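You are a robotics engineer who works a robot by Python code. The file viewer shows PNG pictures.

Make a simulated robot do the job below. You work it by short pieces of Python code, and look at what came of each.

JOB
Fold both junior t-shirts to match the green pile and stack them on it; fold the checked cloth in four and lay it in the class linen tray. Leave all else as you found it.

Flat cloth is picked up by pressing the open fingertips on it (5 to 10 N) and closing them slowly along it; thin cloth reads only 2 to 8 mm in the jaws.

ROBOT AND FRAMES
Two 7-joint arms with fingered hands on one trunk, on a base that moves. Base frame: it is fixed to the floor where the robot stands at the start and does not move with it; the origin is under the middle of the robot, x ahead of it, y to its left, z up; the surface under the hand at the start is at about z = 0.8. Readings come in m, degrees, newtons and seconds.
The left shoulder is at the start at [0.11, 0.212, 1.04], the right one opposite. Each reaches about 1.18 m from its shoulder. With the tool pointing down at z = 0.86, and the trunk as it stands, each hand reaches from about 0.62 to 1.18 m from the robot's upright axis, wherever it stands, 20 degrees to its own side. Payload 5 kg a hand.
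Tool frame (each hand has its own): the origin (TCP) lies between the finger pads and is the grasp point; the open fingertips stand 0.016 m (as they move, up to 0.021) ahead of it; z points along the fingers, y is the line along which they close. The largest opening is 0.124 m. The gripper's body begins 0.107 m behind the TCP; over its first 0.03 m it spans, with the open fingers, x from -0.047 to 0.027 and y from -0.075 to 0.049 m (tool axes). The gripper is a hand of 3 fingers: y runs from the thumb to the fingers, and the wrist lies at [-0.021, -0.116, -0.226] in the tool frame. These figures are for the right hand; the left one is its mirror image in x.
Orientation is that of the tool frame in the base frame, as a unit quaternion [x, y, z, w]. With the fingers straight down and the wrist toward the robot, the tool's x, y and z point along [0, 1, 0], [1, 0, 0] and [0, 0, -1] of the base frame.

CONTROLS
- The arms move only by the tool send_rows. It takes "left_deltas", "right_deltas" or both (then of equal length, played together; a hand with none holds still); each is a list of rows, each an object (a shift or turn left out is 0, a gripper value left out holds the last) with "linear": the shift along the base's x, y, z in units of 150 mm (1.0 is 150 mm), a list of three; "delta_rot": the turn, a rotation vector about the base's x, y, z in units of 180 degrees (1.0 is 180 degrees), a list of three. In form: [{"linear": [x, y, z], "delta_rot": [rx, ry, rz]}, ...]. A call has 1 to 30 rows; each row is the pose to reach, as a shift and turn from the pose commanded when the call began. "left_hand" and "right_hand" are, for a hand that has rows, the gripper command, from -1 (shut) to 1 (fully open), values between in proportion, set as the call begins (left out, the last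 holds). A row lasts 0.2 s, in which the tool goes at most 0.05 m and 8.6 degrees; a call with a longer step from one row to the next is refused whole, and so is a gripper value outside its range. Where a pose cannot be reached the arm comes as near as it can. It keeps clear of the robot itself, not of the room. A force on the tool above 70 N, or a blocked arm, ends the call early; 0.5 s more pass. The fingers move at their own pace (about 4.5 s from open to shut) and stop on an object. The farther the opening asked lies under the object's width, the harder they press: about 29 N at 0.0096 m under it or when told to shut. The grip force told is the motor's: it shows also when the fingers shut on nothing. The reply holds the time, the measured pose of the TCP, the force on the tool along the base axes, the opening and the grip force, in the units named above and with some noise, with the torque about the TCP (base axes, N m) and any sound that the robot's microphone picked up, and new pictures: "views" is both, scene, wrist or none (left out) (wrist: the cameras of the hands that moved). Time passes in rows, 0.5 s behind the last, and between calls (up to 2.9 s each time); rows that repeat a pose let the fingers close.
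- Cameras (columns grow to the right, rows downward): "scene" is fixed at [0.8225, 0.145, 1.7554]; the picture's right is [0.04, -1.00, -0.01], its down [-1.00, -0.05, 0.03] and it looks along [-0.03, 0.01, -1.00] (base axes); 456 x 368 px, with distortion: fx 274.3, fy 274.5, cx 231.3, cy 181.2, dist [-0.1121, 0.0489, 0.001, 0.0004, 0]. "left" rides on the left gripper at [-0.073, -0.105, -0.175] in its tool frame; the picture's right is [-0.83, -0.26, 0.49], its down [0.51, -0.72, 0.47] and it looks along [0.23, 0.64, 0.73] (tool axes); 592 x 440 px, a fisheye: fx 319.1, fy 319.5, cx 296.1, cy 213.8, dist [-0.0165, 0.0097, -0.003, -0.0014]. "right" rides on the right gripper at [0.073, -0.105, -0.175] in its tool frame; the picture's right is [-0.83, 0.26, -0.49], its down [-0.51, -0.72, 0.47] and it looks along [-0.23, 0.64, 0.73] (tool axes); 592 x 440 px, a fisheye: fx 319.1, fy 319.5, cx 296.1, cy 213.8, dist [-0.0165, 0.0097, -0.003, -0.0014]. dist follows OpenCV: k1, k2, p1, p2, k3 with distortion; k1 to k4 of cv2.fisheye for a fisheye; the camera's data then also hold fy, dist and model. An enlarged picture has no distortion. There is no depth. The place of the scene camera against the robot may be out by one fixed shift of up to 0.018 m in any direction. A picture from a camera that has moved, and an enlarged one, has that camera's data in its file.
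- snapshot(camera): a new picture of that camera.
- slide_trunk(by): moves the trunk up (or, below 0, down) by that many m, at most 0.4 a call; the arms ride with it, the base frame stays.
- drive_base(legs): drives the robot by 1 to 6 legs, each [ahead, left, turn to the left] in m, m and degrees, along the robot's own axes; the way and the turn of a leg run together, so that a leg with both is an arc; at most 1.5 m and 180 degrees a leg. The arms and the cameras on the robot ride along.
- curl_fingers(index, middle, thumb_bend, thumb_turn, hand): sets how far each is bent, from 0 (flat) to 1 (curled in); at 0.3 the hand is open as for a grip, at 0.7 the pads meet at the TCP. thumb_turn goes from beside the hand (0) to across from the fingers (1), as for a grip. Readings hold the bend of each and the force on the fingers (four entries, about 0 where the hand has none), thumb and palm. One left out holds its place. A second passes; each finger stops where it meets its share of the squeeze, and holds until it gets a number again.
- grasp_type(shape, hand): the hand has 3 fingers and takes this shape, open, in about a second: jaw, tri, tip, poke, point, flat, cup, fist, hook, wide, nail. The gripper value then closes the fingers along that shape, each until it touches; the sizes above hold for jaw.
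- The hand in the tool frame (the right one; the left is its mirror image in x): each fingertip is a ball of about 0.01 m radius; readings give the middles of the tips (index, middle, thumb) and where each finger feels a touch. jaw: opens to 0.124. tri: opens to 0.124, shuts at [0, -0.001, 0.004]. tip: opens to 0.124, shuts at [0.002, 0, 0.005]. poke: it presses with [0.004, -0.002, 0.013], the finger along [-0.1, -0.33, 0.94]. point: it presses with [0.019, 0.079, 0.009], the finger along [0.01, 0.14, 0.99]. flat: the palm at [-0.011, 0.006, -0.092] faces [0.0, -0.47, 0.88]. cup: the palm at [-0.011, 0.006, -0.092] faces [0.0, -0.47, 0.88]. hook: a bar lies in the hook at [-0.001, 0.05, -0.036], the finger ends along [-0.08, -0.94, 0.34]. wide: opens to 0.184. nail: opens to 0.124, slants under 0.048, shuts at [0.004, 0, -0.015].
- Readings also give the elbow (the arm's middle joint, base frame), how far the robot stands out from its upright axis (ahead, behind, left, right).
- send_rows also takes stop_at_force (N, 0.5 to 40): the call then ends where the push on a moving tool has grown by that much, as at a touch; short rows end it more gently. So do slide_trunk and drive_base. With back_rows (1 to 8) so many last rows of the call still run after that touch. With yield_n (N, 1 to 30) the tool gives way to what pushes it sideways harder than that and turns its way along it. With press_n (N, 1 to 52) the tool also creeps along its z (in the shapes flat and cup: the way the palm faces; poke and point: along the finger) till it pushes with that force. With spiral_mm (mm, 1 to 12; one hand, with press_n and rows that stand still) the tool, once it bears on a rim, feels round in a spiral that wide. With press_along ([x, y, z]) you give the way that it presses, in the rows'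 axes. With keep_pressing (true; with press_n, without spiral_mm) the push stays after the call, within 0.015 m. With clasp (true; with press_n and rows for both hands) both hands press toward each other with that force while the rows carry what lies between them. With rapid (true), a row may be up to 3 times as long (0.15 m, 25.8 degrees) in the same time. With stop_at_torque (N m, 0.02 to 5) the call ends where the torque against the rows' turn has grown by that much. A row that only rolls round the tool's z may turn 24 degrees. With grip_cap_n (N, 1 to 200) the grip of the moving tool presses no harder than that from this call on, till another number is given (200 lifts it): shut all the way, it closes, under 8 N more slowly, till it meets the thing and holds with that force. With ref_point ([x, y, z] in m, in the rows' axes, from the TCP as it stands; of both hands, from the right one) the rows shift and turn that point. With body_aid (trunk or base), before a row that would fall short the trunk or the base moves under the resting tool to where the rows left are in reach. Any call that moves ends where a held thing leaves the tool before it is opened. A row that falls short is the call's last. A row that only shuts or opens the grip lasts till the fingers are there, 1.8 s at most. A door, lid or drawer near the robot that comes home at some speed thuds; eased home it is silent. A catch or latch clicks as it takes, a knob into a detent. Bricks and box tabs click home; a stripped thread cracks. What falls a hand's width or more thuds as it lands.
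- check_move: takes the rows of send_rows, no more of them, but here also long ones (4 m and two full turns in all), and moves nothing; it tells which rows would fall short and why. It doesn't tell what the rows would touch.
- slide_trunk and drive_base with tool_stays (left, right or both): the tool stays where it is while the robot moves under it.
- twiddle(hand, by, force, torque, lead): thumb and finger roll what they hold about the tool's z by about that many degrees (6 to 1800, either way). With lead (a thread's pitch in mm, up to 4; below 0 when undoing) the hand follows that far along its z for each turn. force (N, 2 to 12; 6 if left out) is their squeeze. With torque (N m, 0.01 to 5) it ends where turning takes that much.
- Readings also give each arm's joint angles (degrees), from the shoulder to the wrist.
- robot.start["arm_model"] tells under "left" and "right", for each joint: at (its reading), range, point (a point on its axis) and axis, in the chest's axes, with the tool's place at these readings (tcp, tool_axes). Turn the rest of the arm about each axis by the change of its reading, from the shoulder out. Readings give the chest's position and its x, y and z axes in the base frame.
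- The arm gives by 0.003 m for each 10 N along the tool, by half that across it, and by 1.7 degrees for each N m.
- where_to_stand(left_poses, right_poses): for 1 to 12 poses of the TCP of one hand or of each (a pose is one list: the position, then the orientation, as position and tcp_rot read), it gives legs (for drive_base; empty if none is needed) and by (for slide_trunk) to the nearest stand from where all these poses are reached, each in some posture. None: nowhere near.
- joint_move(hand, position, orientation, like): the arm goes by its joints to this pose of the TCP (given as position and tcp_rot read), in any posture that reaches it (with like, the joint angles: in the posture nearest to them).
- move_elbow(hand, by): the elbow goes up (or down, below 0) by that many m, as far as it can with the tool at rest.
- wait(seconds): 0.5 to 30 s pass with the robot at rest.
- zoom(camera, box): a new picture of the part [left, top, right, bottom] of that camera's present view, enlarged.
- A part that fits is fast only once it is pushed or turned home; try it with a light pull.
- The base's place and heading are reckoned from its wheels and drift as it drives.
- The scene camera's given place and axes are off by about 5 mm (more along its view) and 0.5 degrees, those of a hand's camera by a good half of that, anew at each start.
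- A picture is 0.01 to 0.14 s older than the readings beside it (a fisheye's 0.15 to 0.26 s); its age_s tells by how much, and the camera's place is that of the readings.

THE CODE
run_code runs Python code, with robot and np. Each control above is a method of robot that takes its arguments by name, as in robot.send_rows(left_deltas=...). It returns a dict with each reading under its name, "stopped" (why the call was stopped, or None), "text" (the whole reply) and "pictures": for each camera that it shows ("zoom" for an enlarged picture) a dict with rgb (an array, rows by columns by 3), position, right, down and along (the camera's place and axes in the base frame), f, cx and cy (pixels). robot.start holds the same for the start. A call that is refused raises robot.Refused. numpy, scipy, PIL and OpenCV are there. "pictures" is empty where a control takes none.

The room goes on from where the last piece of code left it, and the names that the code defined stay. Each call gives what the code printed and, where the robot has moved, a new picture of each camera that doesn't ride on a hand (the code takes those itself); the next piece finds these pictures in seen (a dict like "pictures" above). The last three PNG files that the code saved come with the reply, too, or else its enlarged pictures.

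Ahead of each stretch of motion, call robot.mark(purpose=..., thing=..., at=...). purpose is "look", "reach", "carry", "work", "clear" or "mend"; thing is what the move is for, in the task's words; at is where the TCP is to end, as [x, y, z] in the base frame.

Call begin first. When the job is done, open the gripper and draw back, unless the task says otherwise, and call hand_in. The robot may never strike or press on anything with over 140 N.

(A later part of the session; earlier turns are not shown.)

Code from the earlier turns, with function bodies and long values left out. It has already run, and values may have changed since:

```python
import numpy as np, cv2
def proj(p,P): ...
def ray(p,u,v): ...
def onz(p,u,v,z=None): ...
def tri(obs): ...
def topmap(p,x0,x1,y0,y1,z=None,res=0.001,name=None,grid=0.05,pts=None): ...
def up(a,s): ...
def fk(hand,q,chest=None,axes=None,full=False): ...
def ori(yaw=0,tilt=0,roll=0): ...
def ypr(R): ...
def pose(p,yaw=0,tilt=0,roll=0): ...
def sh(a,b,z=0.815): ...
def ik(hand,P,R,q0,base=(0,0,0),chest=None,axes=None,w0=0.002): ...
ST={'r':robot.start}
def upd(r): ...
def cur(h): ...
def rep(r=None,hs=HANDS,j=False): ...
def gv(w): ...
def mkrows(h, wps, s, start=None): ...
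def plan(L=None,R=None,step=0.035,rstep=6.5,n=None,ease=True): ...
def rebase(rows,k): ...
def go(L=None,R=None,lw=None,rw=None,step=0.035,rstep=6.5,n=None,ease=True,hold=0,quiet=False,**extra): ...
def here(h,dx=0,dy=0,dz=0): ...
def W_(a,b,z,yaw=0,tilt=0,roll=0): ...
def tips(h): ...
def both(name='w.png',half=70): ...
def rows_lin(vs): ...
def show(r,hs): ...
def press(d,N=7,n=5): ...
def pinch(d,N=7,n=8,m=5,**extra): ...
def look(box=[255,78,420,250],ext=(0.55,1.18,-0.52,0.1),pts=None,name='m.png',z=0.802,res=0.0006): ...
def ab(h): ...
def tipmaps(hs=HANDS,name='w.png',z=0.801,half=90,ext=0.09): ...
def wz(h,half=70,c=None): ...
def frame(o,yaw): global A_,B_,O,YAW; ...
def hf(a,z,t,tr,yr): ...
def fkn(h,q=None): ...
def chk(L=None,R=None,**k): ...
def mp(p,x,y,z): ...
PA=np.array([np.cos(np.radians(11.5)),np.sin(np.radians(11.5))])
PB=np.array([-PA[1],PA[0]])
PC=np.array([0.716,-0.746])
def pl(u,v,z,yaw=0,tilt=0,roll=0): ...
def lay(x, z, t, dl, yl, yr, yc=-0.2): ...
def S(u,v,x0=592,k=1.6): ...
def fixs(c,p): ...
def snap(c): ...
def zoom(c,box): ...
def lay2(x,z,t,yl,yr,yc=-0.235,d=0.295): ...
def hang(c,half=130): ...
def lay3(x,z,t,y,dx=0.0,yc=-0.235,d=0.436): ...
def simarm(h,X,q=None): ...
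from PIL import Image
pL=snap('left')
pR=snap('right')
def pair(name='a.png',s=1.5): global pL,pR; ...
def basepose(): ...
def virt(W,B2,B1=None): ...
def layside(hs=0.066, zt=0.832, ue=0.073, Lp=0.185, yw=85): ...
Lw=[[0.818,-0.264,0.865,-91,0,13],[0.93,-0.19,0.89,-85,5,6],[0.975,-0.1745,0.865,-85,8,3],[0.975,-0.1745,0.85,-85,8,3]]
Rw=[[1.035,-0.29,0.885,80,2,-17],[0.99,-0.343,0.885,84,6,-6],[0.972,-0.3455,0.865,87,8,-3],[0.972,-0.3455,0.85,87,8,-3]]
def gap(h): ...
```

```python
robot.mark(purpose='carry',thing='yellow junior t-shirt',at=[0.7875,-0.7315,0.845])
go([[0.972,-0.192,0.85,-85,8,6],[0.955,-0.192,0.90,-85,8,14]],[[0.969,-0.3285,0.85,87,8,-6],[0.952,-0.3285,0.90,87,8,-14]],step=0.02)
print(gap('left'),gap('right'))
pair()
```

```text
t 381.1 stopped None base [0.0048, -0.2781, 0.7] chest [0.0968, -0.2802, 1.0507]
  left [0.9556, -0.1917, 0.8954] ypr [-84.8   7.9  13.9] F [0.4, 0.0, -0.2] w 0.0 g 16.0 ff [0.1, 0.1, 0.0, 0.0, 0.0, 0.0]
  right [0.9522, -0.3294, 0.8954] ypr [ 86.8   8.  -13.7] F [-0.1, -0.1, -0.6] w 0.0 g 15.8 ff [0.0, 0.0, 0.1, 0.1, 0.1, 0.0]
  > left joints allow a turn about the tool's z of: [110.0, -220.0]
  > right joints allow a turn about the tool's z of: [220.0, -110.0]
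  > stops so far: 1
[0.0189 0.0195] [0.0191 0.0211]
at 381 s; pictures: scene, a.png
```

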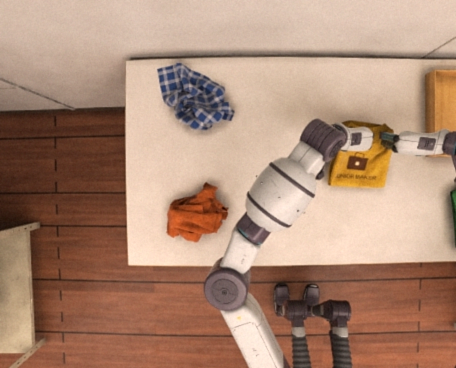

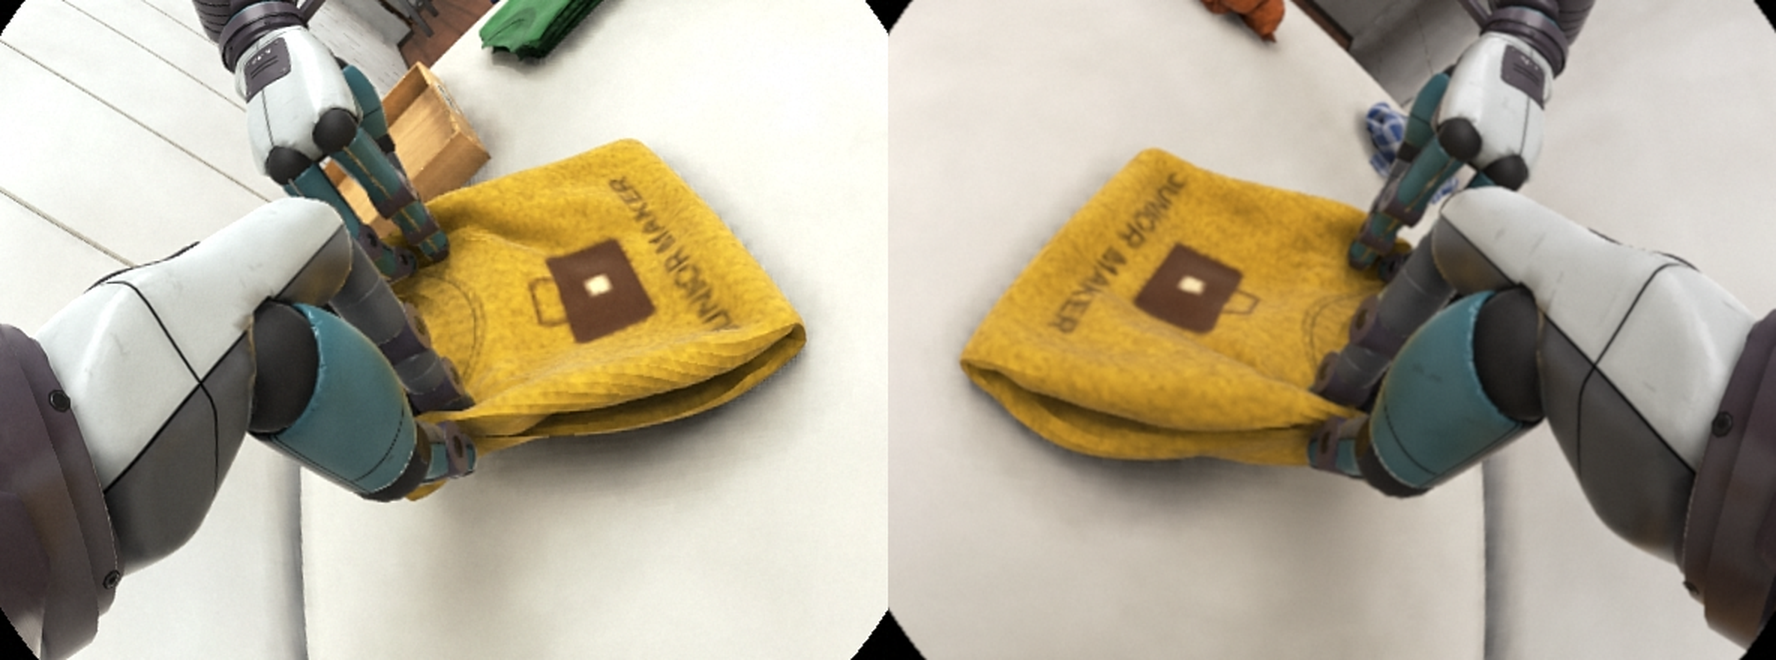

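```python
Lw=[[0.91,-0.192,0.965,-85,8,22],[0.85,-0.192,1.02,-85,8,28],[0.80,-0.23,1.085,-82,8,28]]
Rw=[[0.907,-0.3285,0.965,87,8,-22],[0.847,-0.3285,1.02,87,8,-28],[0.805,-0.3665,1.085,90,8,-28]]
if chk(Lw,Rw,step=0.025):
    go(Lw,Rw,step=0.025)
    print(gap('left'),gap('right'))
    pair()
```

```text
left lowest elbow [0.527 0.17  1.044] last [0.458 0.247 1.14 ] q [144.  45. -81. 101. 103. -56. -34.] lowest wrist 1.109 err 0.000
right lowest elbow [ 0.543 -0.706  1.017] last [ 0.465 -0.815  1.086] q [134.  47. -68.  98. 107. -64. -48.] lowest wrist 1.109 err 0.000
13 rows: every row is in reach
t 385.0 stopped None base [0.0048, -0.2781, 0.7] chest [0.0965, -0.2801, 1.0527]
  left [0.7998, -0.2293, 1.0852] ypr [-82.2   8.1  28.1] F [0.8, -0.1, -0.7] w 0.0 g 15.8 ff [0.0, 0.0, 0.1, 0.1, 0.0, 0.0]
  right [0.8053, -0.366, 1.0859] ypr [ 89.9   7.9 -27.8] F [-0.4, 0.1, -0.6] w 0.0 g 16.3 ff [0.1, 0.0, 0.0, 0.0, 0.0, 0.0]
  > left joints allow a turn about the tool's z of: [150.0, -180.0]
  > right joints allow a turn about the tool's z of: [190.0, -140.0]
  > stops so far: 1
[0.0189 0.0191] [0.0191 0.0211]
at 386 s; pictures: scene, a.png
```

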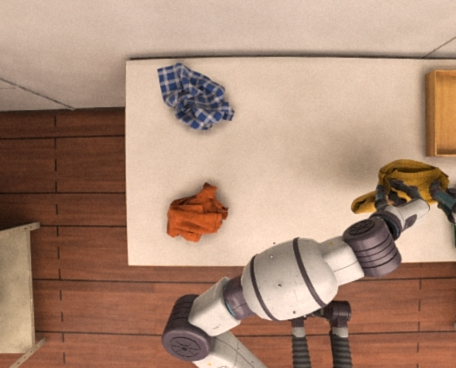

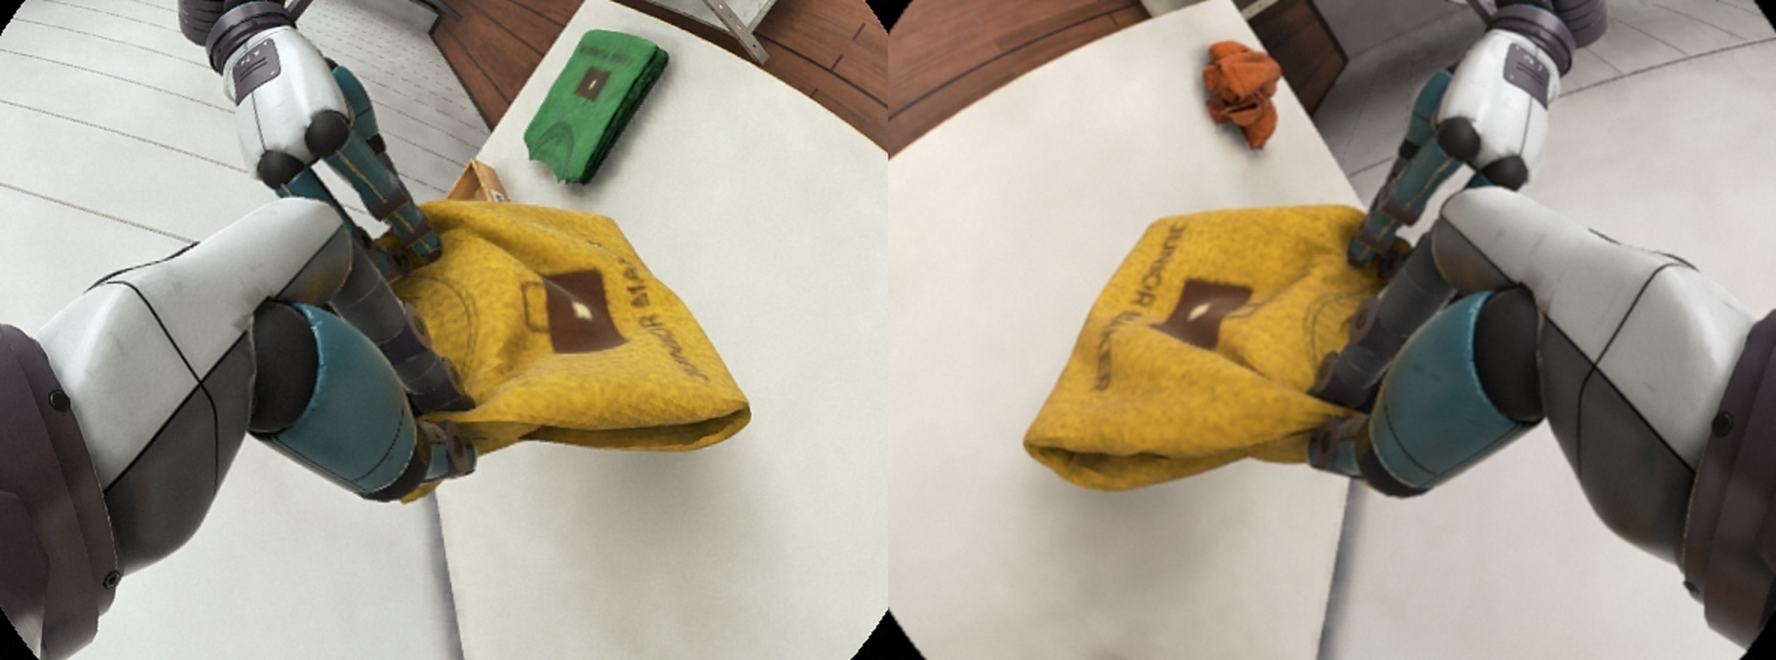

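```python
print(tri([(pL,500,273),(pR,181,145)]),tri([(pL,407,143),(pR,91,293)]))
b=basepose();th=np.radians(b[2]);d=np.array([-0.1,-0.58])-b[:2]
leg=[d[0]*np.cos(th)+d[1]*np.sin(th),-d[0]*np.sin(th)+d[1]*np.cos(th),0]
r=upd(robot.drive_base(legs=[leg]));show(r,['left','right']);print(ST['r']['stands out'])
pair()
```

```text
(array([ 0.71978033, -0.20999571,  0.94004745]), [array([ 0.4, -0.3]), array([0.2, 0.2])]) (array([ 0.74001898, -0.40921513,  0.93523   ]), [array([ 0.4, -0.4]), array([0.6, 0.4])])
t 389.1 stopped None base [-0.1046, -0.5697, 0.4] chest [-0.0086, -0.5702, 1.0526]
  left [0.6952, -0.5184, 1.0855] ypr [-82.    8.1  28. ] F [0.4, -0.3, -0.7] w 0.0 g 16.0 ff [0.1, 0.0, 0.0, 0.0, 0.1, 0.1]
  right [0.7007, -0.6546, 1.0858] ypr [ 90.    7.9 -28. ] F [-0.2, -0.1, -0.6] w 0.0 g 15.6 ff [0.0, 0.1, 0.0, 0.1, 0.0, 0.0]
  > stops so far: 1
[0.83, 0.3, 0.61, 0.63]
at 390 s; pictures: scene, a.png
```

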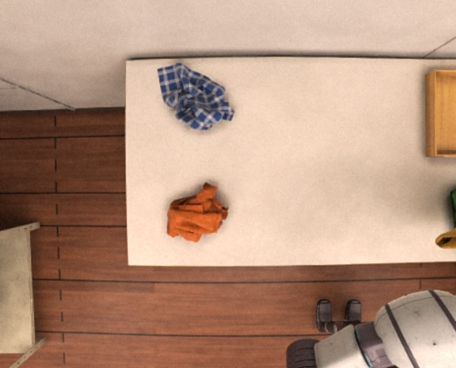

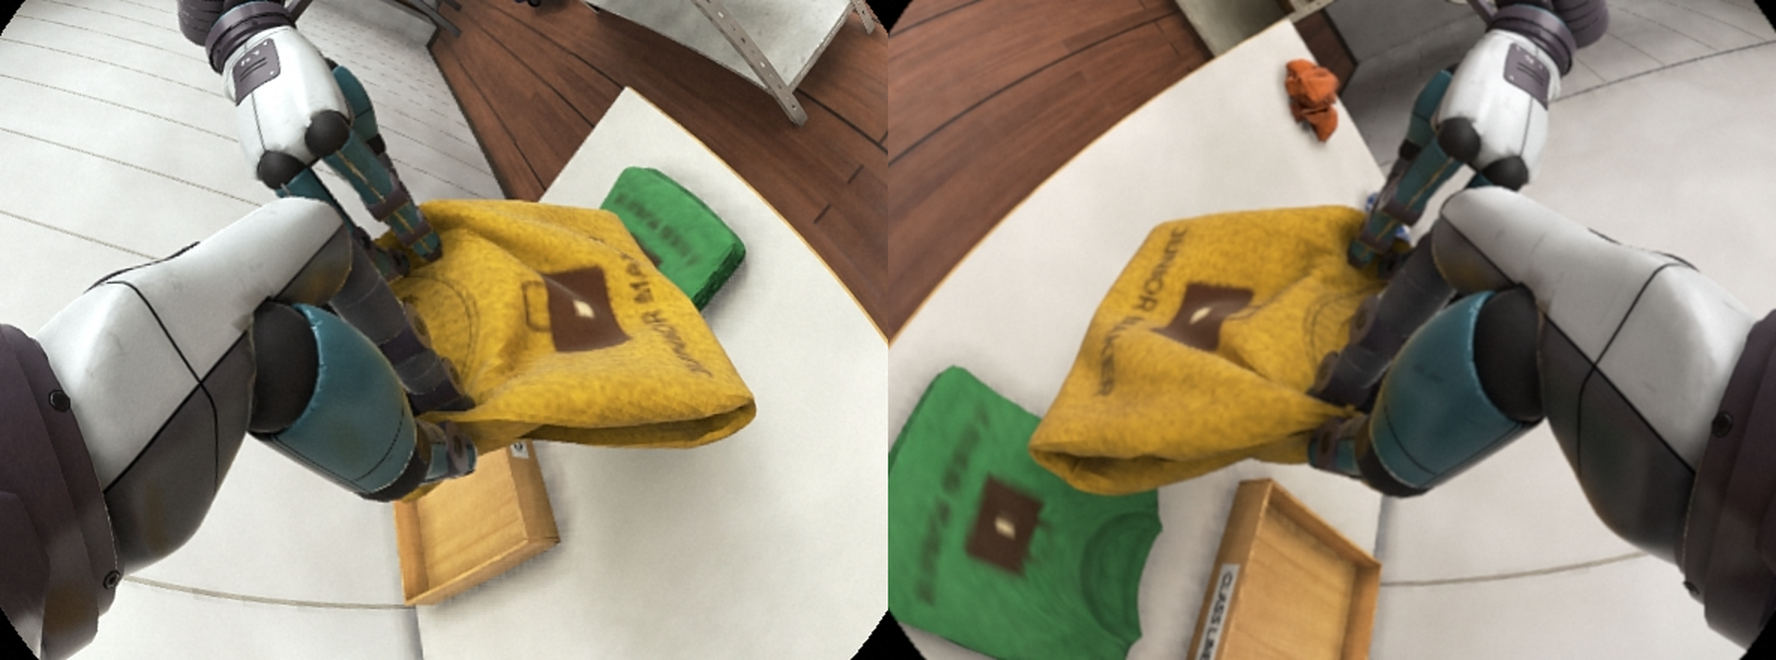

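```python
PA3=np.r_[PA,0];PB3=np.r_[PB,0]
def pilepts(z=0.825): return [np.r_[PC+u*PA+v*PB,z] for u in(-0.12,0.12) for v in (-0.0985,0.0985)]+[np.r_[PC,z]]
def two(ext,z,res=0.0006,pts=None,name='m.png',ps=None,grid=0.05):
    ims=[]
    for p in (ps or (pL,pR)):
        topmap(p,*ext,z=z,res=res,name=name,pts=pts,grid=grid);ims.append(np.array(Image.open(name).convert('RGB')))
    Image.fromarray(np.hstack(ims)).save(name)
two((0.52,0.98,-0.95,-0.52),0.825,pts=pilepts())
print(tri([(pL,746/1.5,253/1.5),(pR,(955-888)/1.5,367/1.5)]))
```

```text
(array([ 0.5849175 , -0.65760533,  0.82210441]), [array([-1.4,  1.3]), array([-1.6, -1.5])])
at 390 s; pictures: m.png
```

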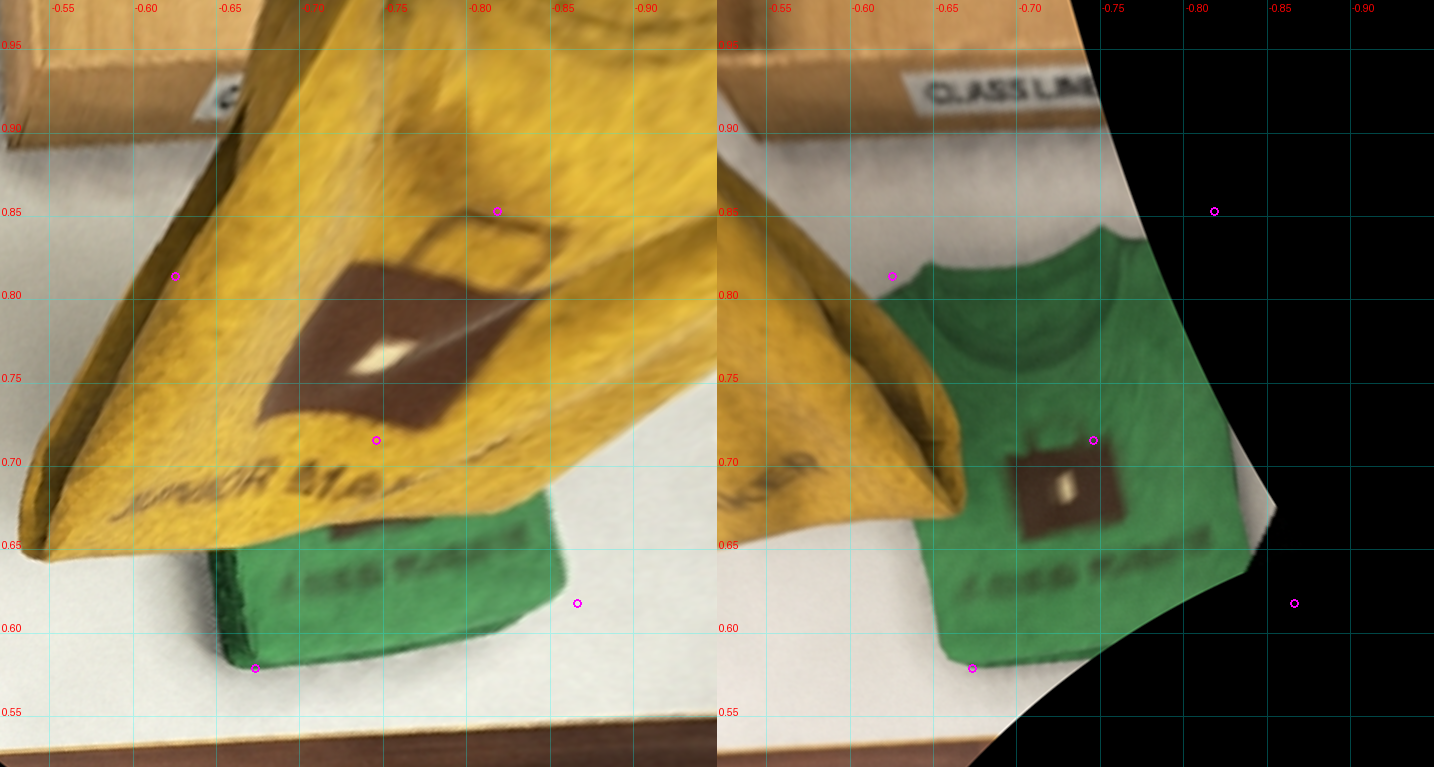

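```python
PC=np.array([0.716,-0.732])
hs=0.0683
def sidew(pts,hs=0.0683,dv=0.003,yl=-86,yr=86,t=8): return [pl(u,hs+dv,z,yl,t,r) for u,z,r in pts],[pl(u,-hs+dv,z,yr,t,-r) for u,z,r in pts]
Lw,Rw=sidew([(-0.045,1.07,28),(-0.045,1.025,28)])
if chk(Lw,Rw,step=0.025):
    go(Lw,Rw,step=0.025)
    pair()
    two((0.52,0.98,-0.95,-0.52),0.83,pts=pilepts())
```

```text
left lowest elbow [ 0.357 -0.05   1.148] last [ 0.407 -0.132  1.172] q [146.  32. -90. 108.  80. -50.  -1.] lowest wrist 1.218 err 0.000
right lowest elbow [ 0.283 -1.176  1.04 ] last [ 0.283 -1.176  1.04 ] q [125.  60. -63.  97. 119. -71. -71.] lowest wrist 1.218 err 0.000
10 rows: every row is in reach
t 392.4 stopped None base [-0.1046, -0.5698, 0.4] chest [-0.0087, -0.57, 1.0531]
  left [0.6577, -0.6712, 1.025] ypr [-74.5   8.3  27.9] F [0.3, 0.0, -0.5] w 0.0 g 16.1 ff [0.1, 0.0, 0.1, 0.1, 0.0, 0.0]
  right [0.685, -0.8047, 1.0247] ypr [ 97.4   8.2 -28.1] F [-0.4, 0.0, -0.4] w 0.0 g 16.2 ff [0.0, 0.0, 0.1, 0.0, 0.0, 0.1]
  > left joints allow a turn about the tool's z of: [170.0, -160.0]
  > right joints allow a turn about the tool's z of: [210.0, -120.0]
  > stops so far: 1
at 394 s; pictures: scene, a.png, m.png
```

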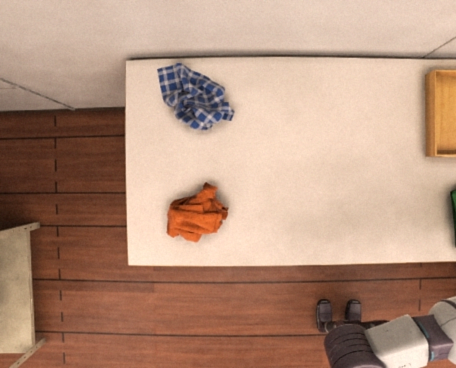

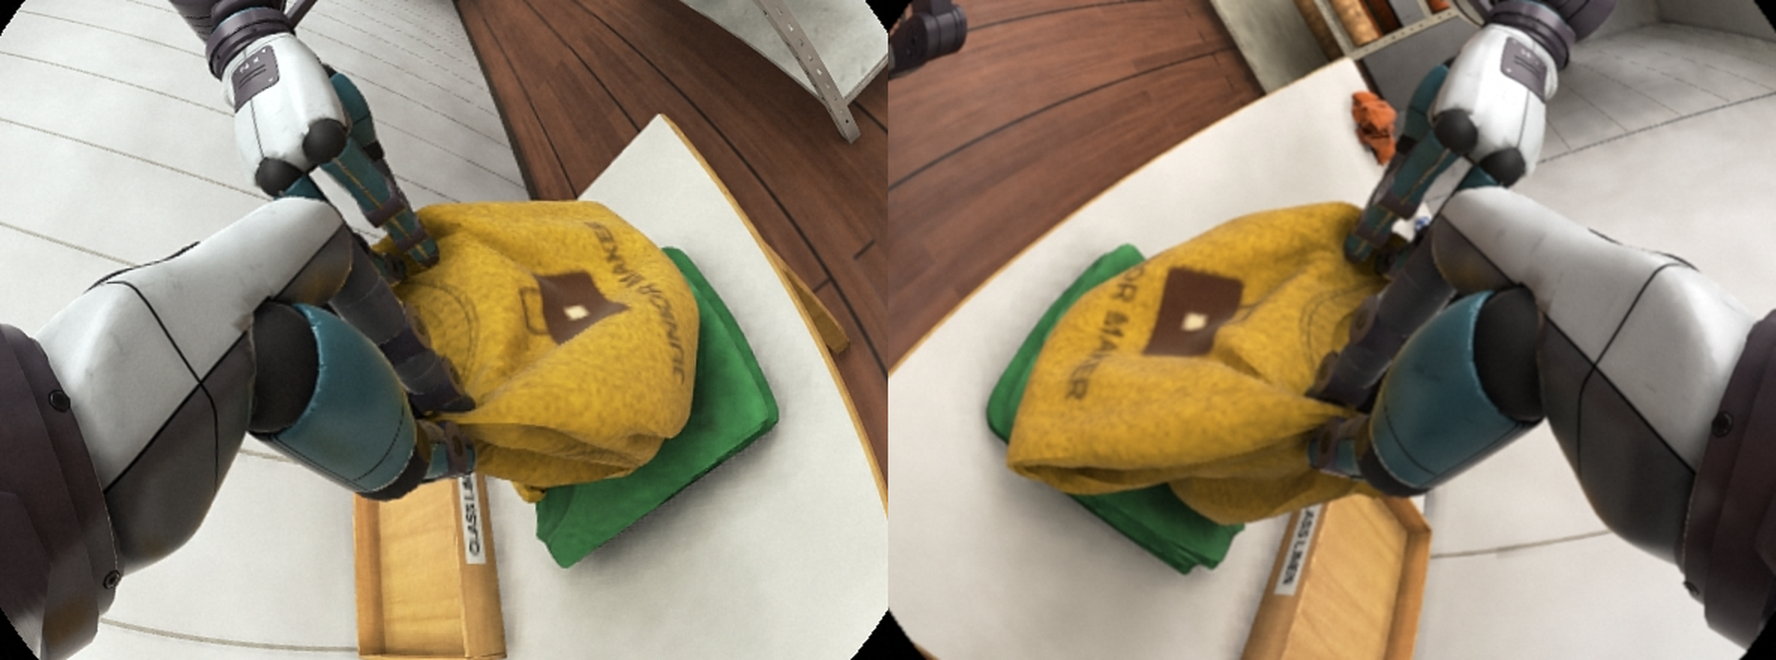

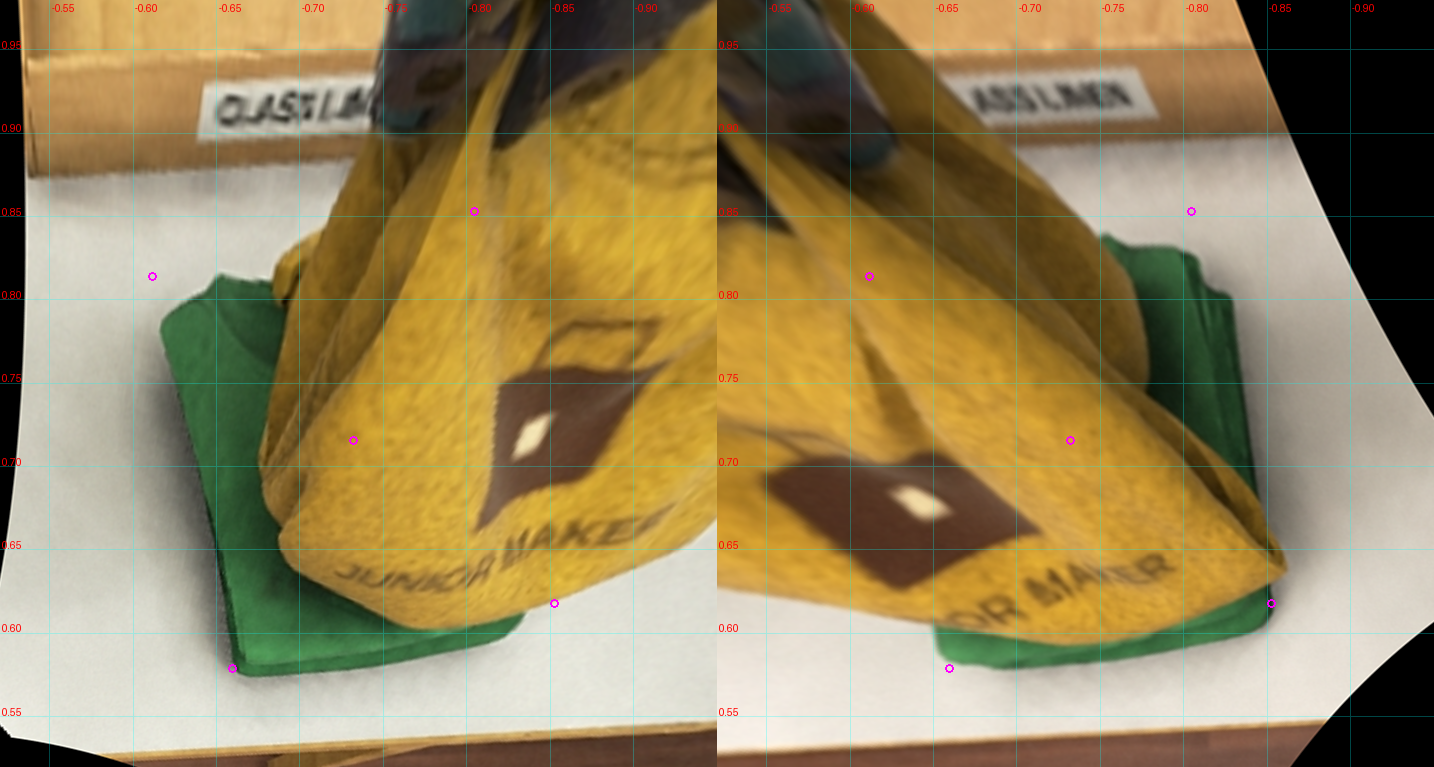

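```python
print(gap('left'),gap('right'))
zl=zoom('left',[230,110,530,400]);zr=zoom('right',[40,110,350,400])
def cat(ps,name='a.png',s=1.4):
    H=max(p['rgb'].shape[0] for p in ps)
    a=Image.fromarray(np.hstack([np.pad(p['rgb'],((0,H-p['rgb'].shape[0]),(0,0),(0,0))) for p in ps]));a=a.resize((int(a.width*s),int(a.height*s)),Image.LANCZOS)
    arr=np.array(a).astype(float)/255;Image.fromarray((arr**0.8*255).astype(np.uint8)).save(name)
cat([zl,zr])
```

```text
[0.0191 0.0193] [0.0191 0.0211]
at 394 s; pictures: a.png
```

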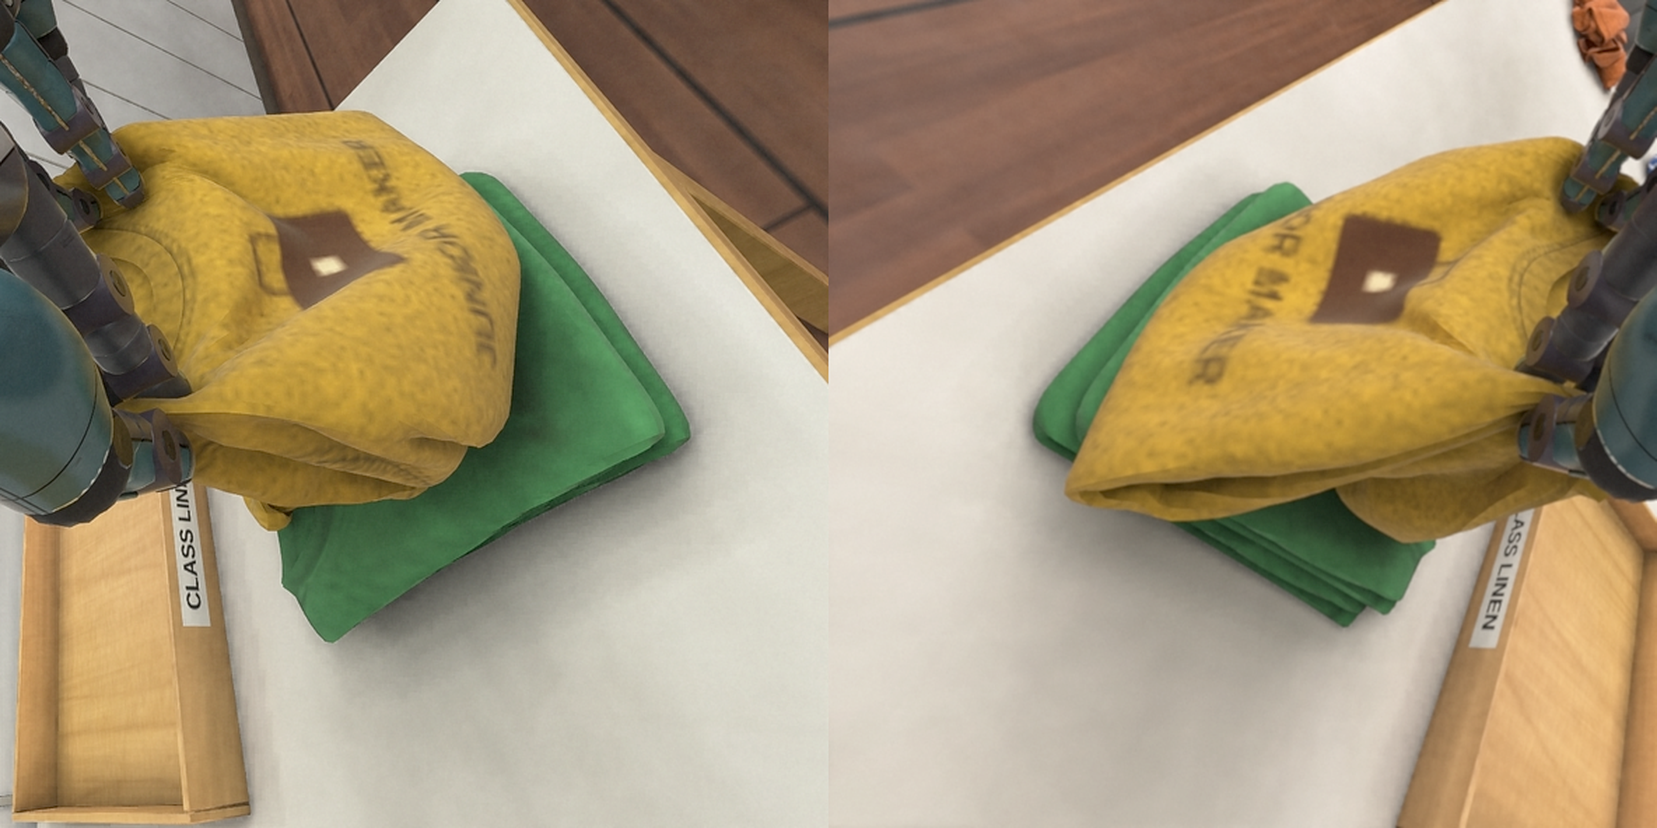

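```python
import cv2
from PIL import ImageDraw
def uvz(P): d=np.array(P)[:2]-PC;return np.round([d@PA,d@PB,P[2]],3)
def epi(pa,pb,pts,zs=np.arange(0.83,1.0,0.02),s=1.4,name='a.png'):
    A=Image.fromarray(((pa['rgb']/255.)**0.7*255).astype(np.uint8)).resize((int(pa['rgb'].shape[1]*s),int(pa['rgb'].shape[0]*s)),Image.LANCZOS)
    B=Image.fromarray(((pb['rgb']/255.)**0.7*255).astype(np.uint8)).resize((int(pb['rgb'].shape[1]*s),int(pb['rgb'].shape[0]*s)),Image.LANCZOS)
    da,db=ImageDraw.Draw(A),ImageDraw.Draw(B);cols=['red','blue','magenta','cyan','white','lime']
    for i,(u,v) in enumerate(pts):
        da.ellipse([u-3,v-3,u+3,v+3],outline=cols[i%6])
        for z in zs:
            P=onz(pa,u/s,v/s,z);q=np.array(proj(pb,P)).ravel()*s
            db.ellipse([q[0]-2,q[1]-2,q[0]+2,q[1]+2],fill=cols[i%6]);db.text((q[0]+3,q[1]),'%d'%round(z*100),fill=cols[i%6])
    W=Image.new('RGB',(A.width+B.width,max(A.height,B.height)));W.paste(A,(0,0));W.paste(B,(A.width,0));W.save(name)
zr2=zoom('right',[90,200,330,400])
pts=[(490,443),(420,492),(350,503),(280,525),(215,490)]
epi(zl,zr2,pts)
for u,v in pts: print([tuple(uvz(onz(zl,u/1.4,v/1.4,z))) for z in (0.85,0.89,0.93)])
```

```text
[(np.float64(-0.063), np.float64(0.066), np.float64(0.85)), (np.float64(-0.081), np.float64(0.084), np.float64(0.89)), (np.float64(-0.1), np.float64(0.102), np.float64(0.93))]
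[(np.float64(-0.019), np.float64(0.067), np.float64(0.85)), (np.float64(-0.043), np.float64(0.085), np.float64(0.89)), (np.float64(-0.068), np.float64(0.102), np.float64(0.93))]
[(np.float64(0.024), np.float64(0.052), np.float64(0.85)), (np.float64(-0.007), np.float64(0.072), np.float64(0.89)), (np.float64(-0.038), np.float64(0.092), np.float64(0.93))]
[(np.float64(0.08), np.float64(0.039), np.float64(0.85)), (np.float64(0.041), np.float64(0.06), np.float64(0.89)), (np.float64(0.002), np.float64(0.082), np.float64(0.93))]
[(np.float64(0.131), np.float64(-0.011), np.float64(0.85)), (np.float64(0.085), np.float64(0.018), np.float64(0.89)), (np.float64(0.038), np.float64(0.047), np.float64(0.93))]
at 394 s; pictures: a.png
```

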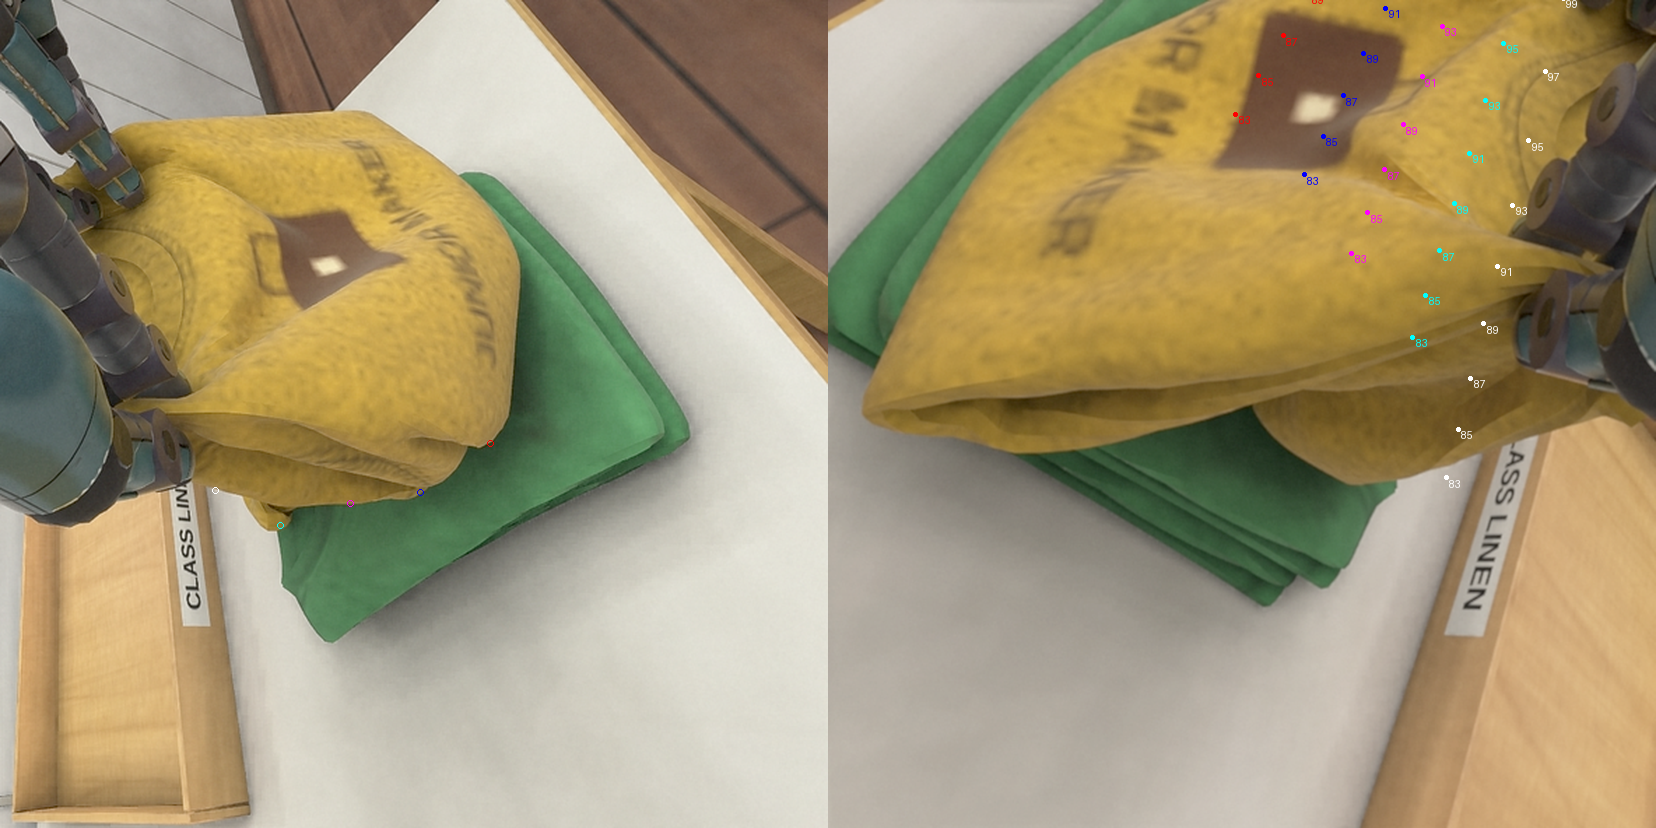

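```python
robot.mark(purpose='mend',thing='yellow junior t-shirt',at=[0.85,-0.26,1.10])
Lw=[here('left',0,0,0.075),[0.74,-0.50,1.11,-85,8,28]]
Rw=[here('right',0,0,0.075),[0.74,-0.6365,1.11,87,8,-28]]
if chk(Lw,Rw,step=0.028):
    go(Lw,Rw,step=0.028,quiet=True)
    def driveto(x,y,h=None,**k):
        b=basepose();th=np.radians(b[2]);d=np.array([x,y])-b[:2]
        leg=[d[0]*np.cos(th)+d[1]*np.sin(th),-d[0]*np.sin(th)+d[1]*np.cos(th),0 if h is None else h-b[2]]
        r=upd(robot.drive_base(legs=[leg],**k));show(r,['left','right']);print(ST['r']['stands out']);return r
    driveto(0.02,-0.27)
    print(gap('left'),gap('right'))
    pair()
    cat([zoom('scene',[300,90,456,230])],'m.png',1.6)
```

```text
left lowest elbow [ 0.367 -0.06   1.142] last [ 0.367 -0.06   1.142] q [143.  42. -79.  91. 109. -60. -46.] lowest wrist 1.231 err 0.000
right lowest elbow [ 0.285 -1.174  1.044] last [ 0.386 -1.071  1.105] q [136.  42. -69.  91. 105. -65. -46.] lowest wrist 1.230 err 0.000
12 rows: every row is in reach
t 401.0 stopped None base [0.0194, -0.2572, 0.4] chest [0.1155, -0.2598, 1.0527]
  left [0.8641, -0.1948, 1.11] ypr [-85.4   7.7  27.9] F [0.3, 0.0, -0.4] w 0.0 g 15.4 ff [0.1, 0.0, 0.0, 0.0, 0.1, 0.0]
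  right [0.8633, -0.3318, 1.1104] ypr [ 86.7   7.6 -27.9] F [-0.2, 0.1, -0.6] w 0.0 g 16.0 ff [0.0, 0.0, 0.0, 0.0, 0.0, 0.1]
  > stops so far: 1
[0.87, 0.3, 0.59, 0.6]
[0.0201 0.0203] [0.0195 0.0215]
at 403 s; pictures: scene, a.png, m.png
```

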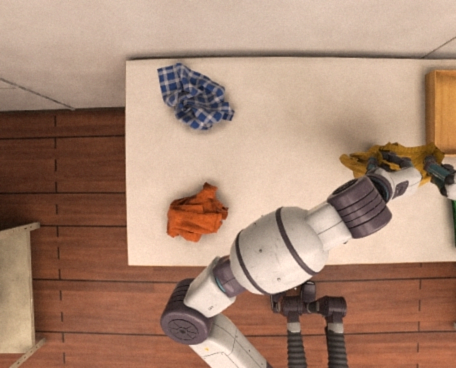

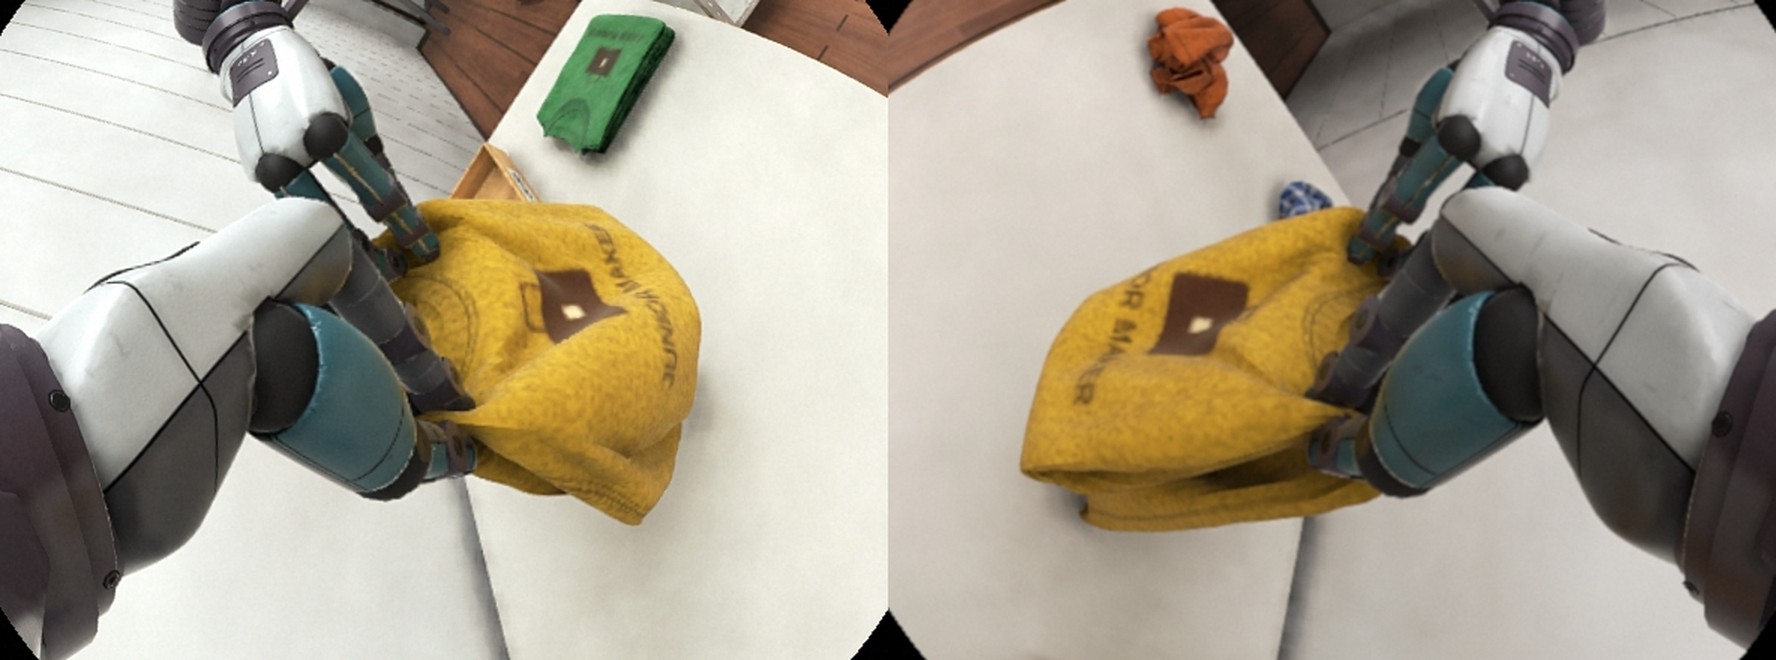

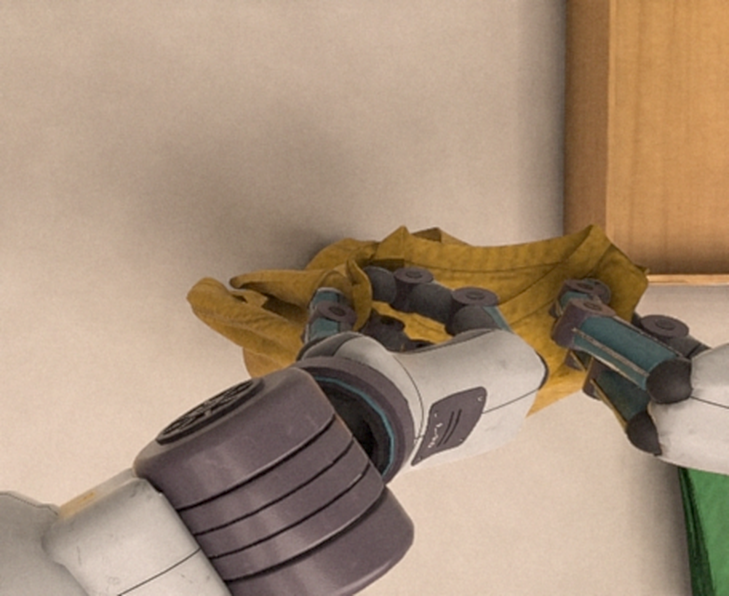

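```python
zs_=zoom('scene',[320,120,456,230]);zl=zoom('left',[250,110,510,380]);zr=zoom('right',[60,120,350,390])
cat([zl,zr],'w.png',1.4)
epi(zr,zs_,[(285*1.0,640),(160,530)],zs=np.arange(0.81,1.05,0.03),s=1.4)
```

```text
at 403 s; pictures: w.png, a.png
```

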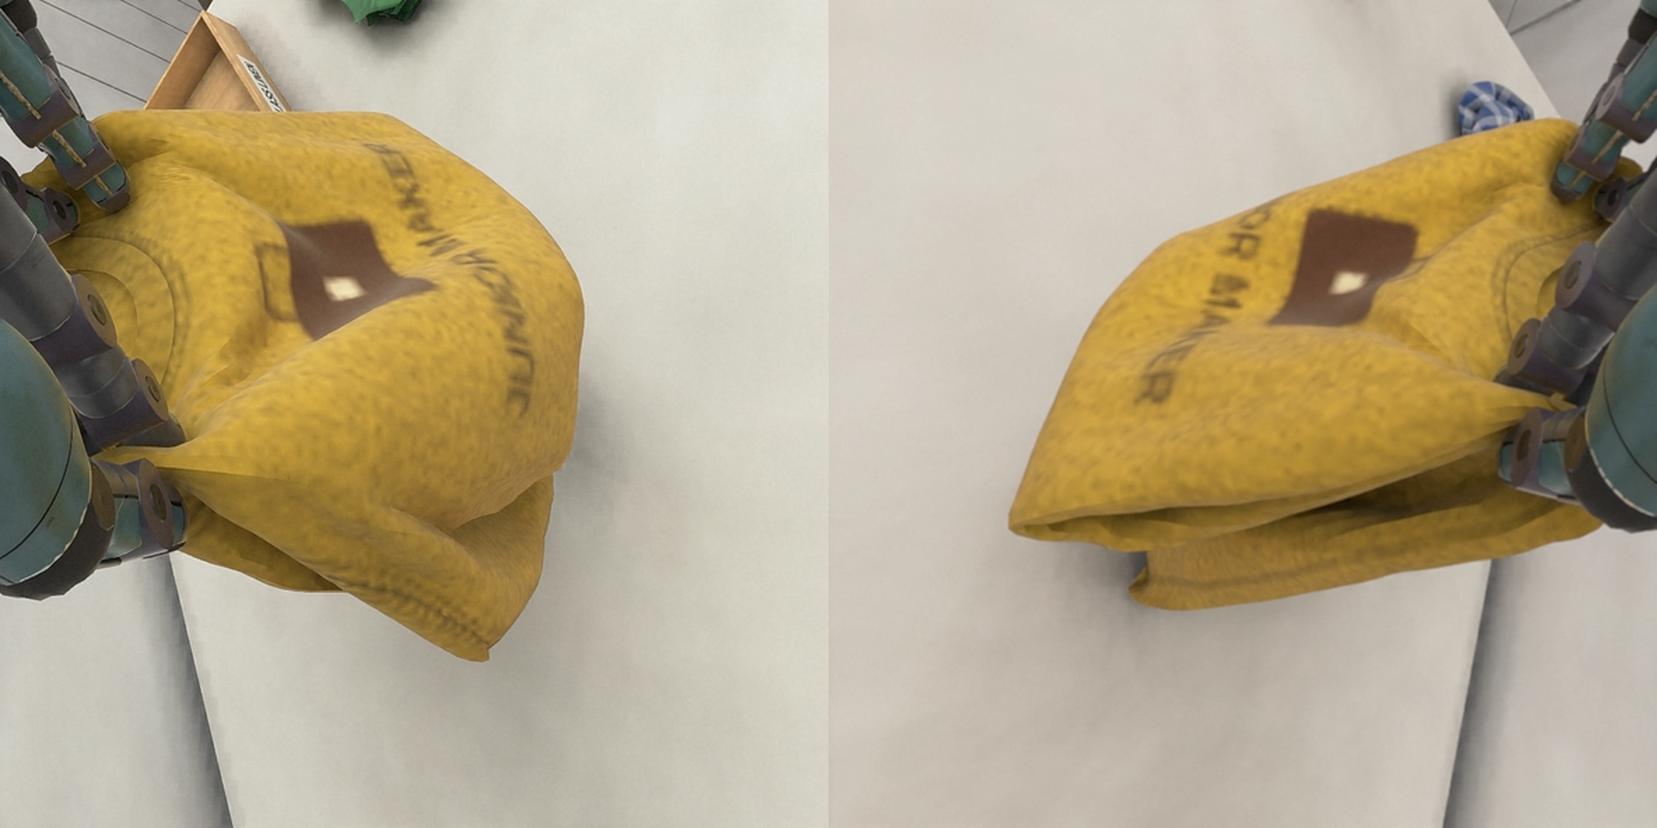

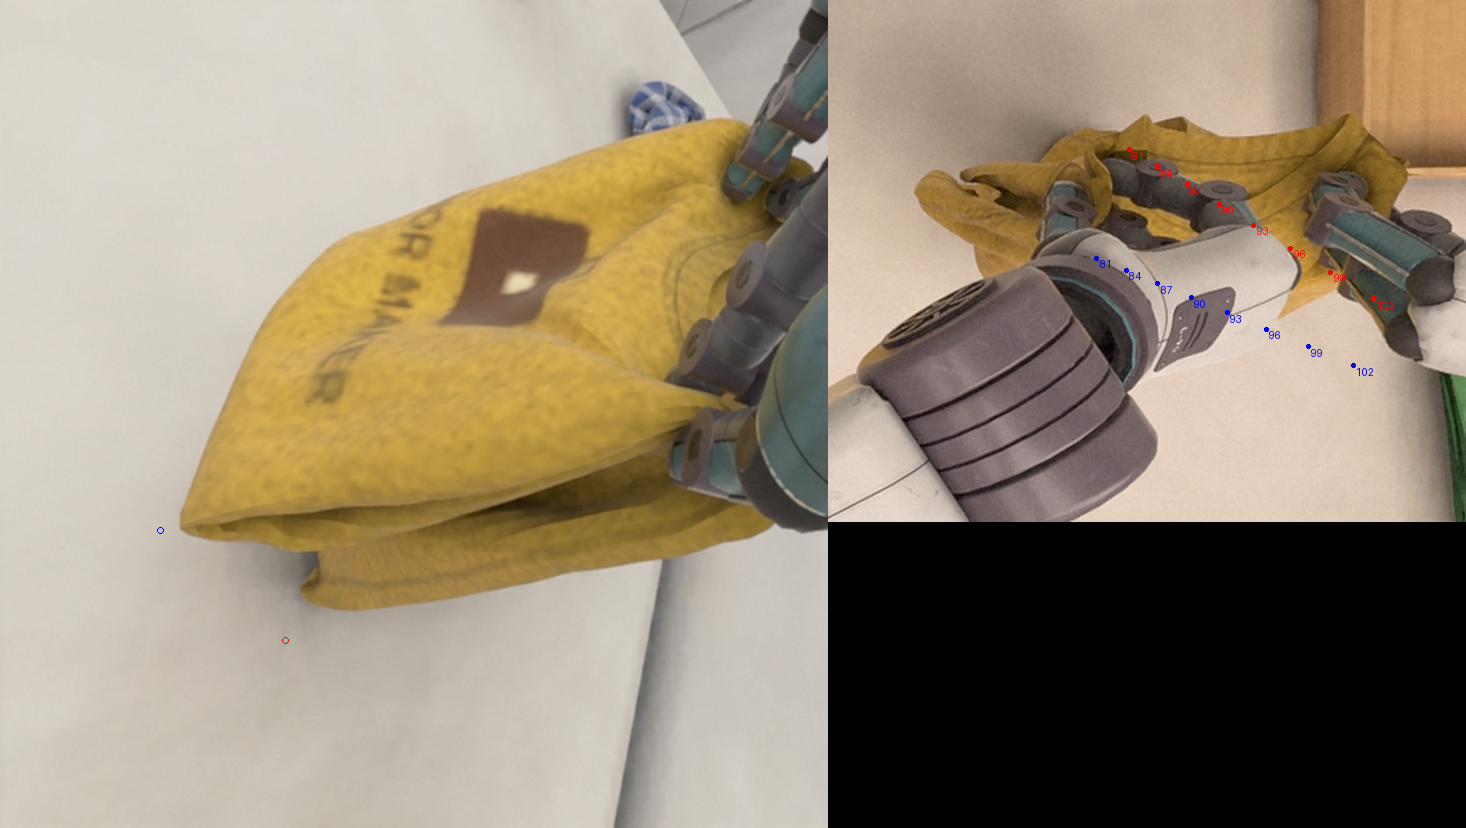

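```python
Lw=[[0.92,-0.195,1.26,-80,8,35]];Rw=[[0.92,-0.332,1.26,80,8,-35]]
if chk(Lw,Rw):
    go(Lw,Rw,quiet=True)
    r=upd(robot.send_rows(right_deltas=rows_lin([[0,0,0]]*5),right_hand=-1,grip_cap_n=3));show(r,['right'])
    print(gap('left'),gap('right'))
    pair()
```

```text
left lowest elbow [0.497 0.241 1.151] last [0.51  0.186 1.217] q [152.  33. -77.  74. 107. -65. -48.] lowest wrist 1.321 err 0.000
right lowest elbow [ 0.51  -0.756  1.116] last [ 0.525 -0.702  1.189] q [147.  33. -69.  75. 101. -70. -47.] lowest wrist 1.321 err 0.000
6 rows: every row is in reach
t 406.6 stopped None base [0.0195, -0.2569, 0.4] chest [0.1162, -0.259, 1.0527]
  right [0.9205, -0.332, 1.2595] ypr [ 80.    8.2 -35.2] F [-0.3, 0.5, -0.6] w 0.0 g 3.8 ff [0.0, 0.0, 0.0, 0.0, 0.0, 0.1]
  > stops so far: 1
[0.0206 0.0208] [0.0173 0.022 ]
at 407 s; pictures: scene, a.png
```

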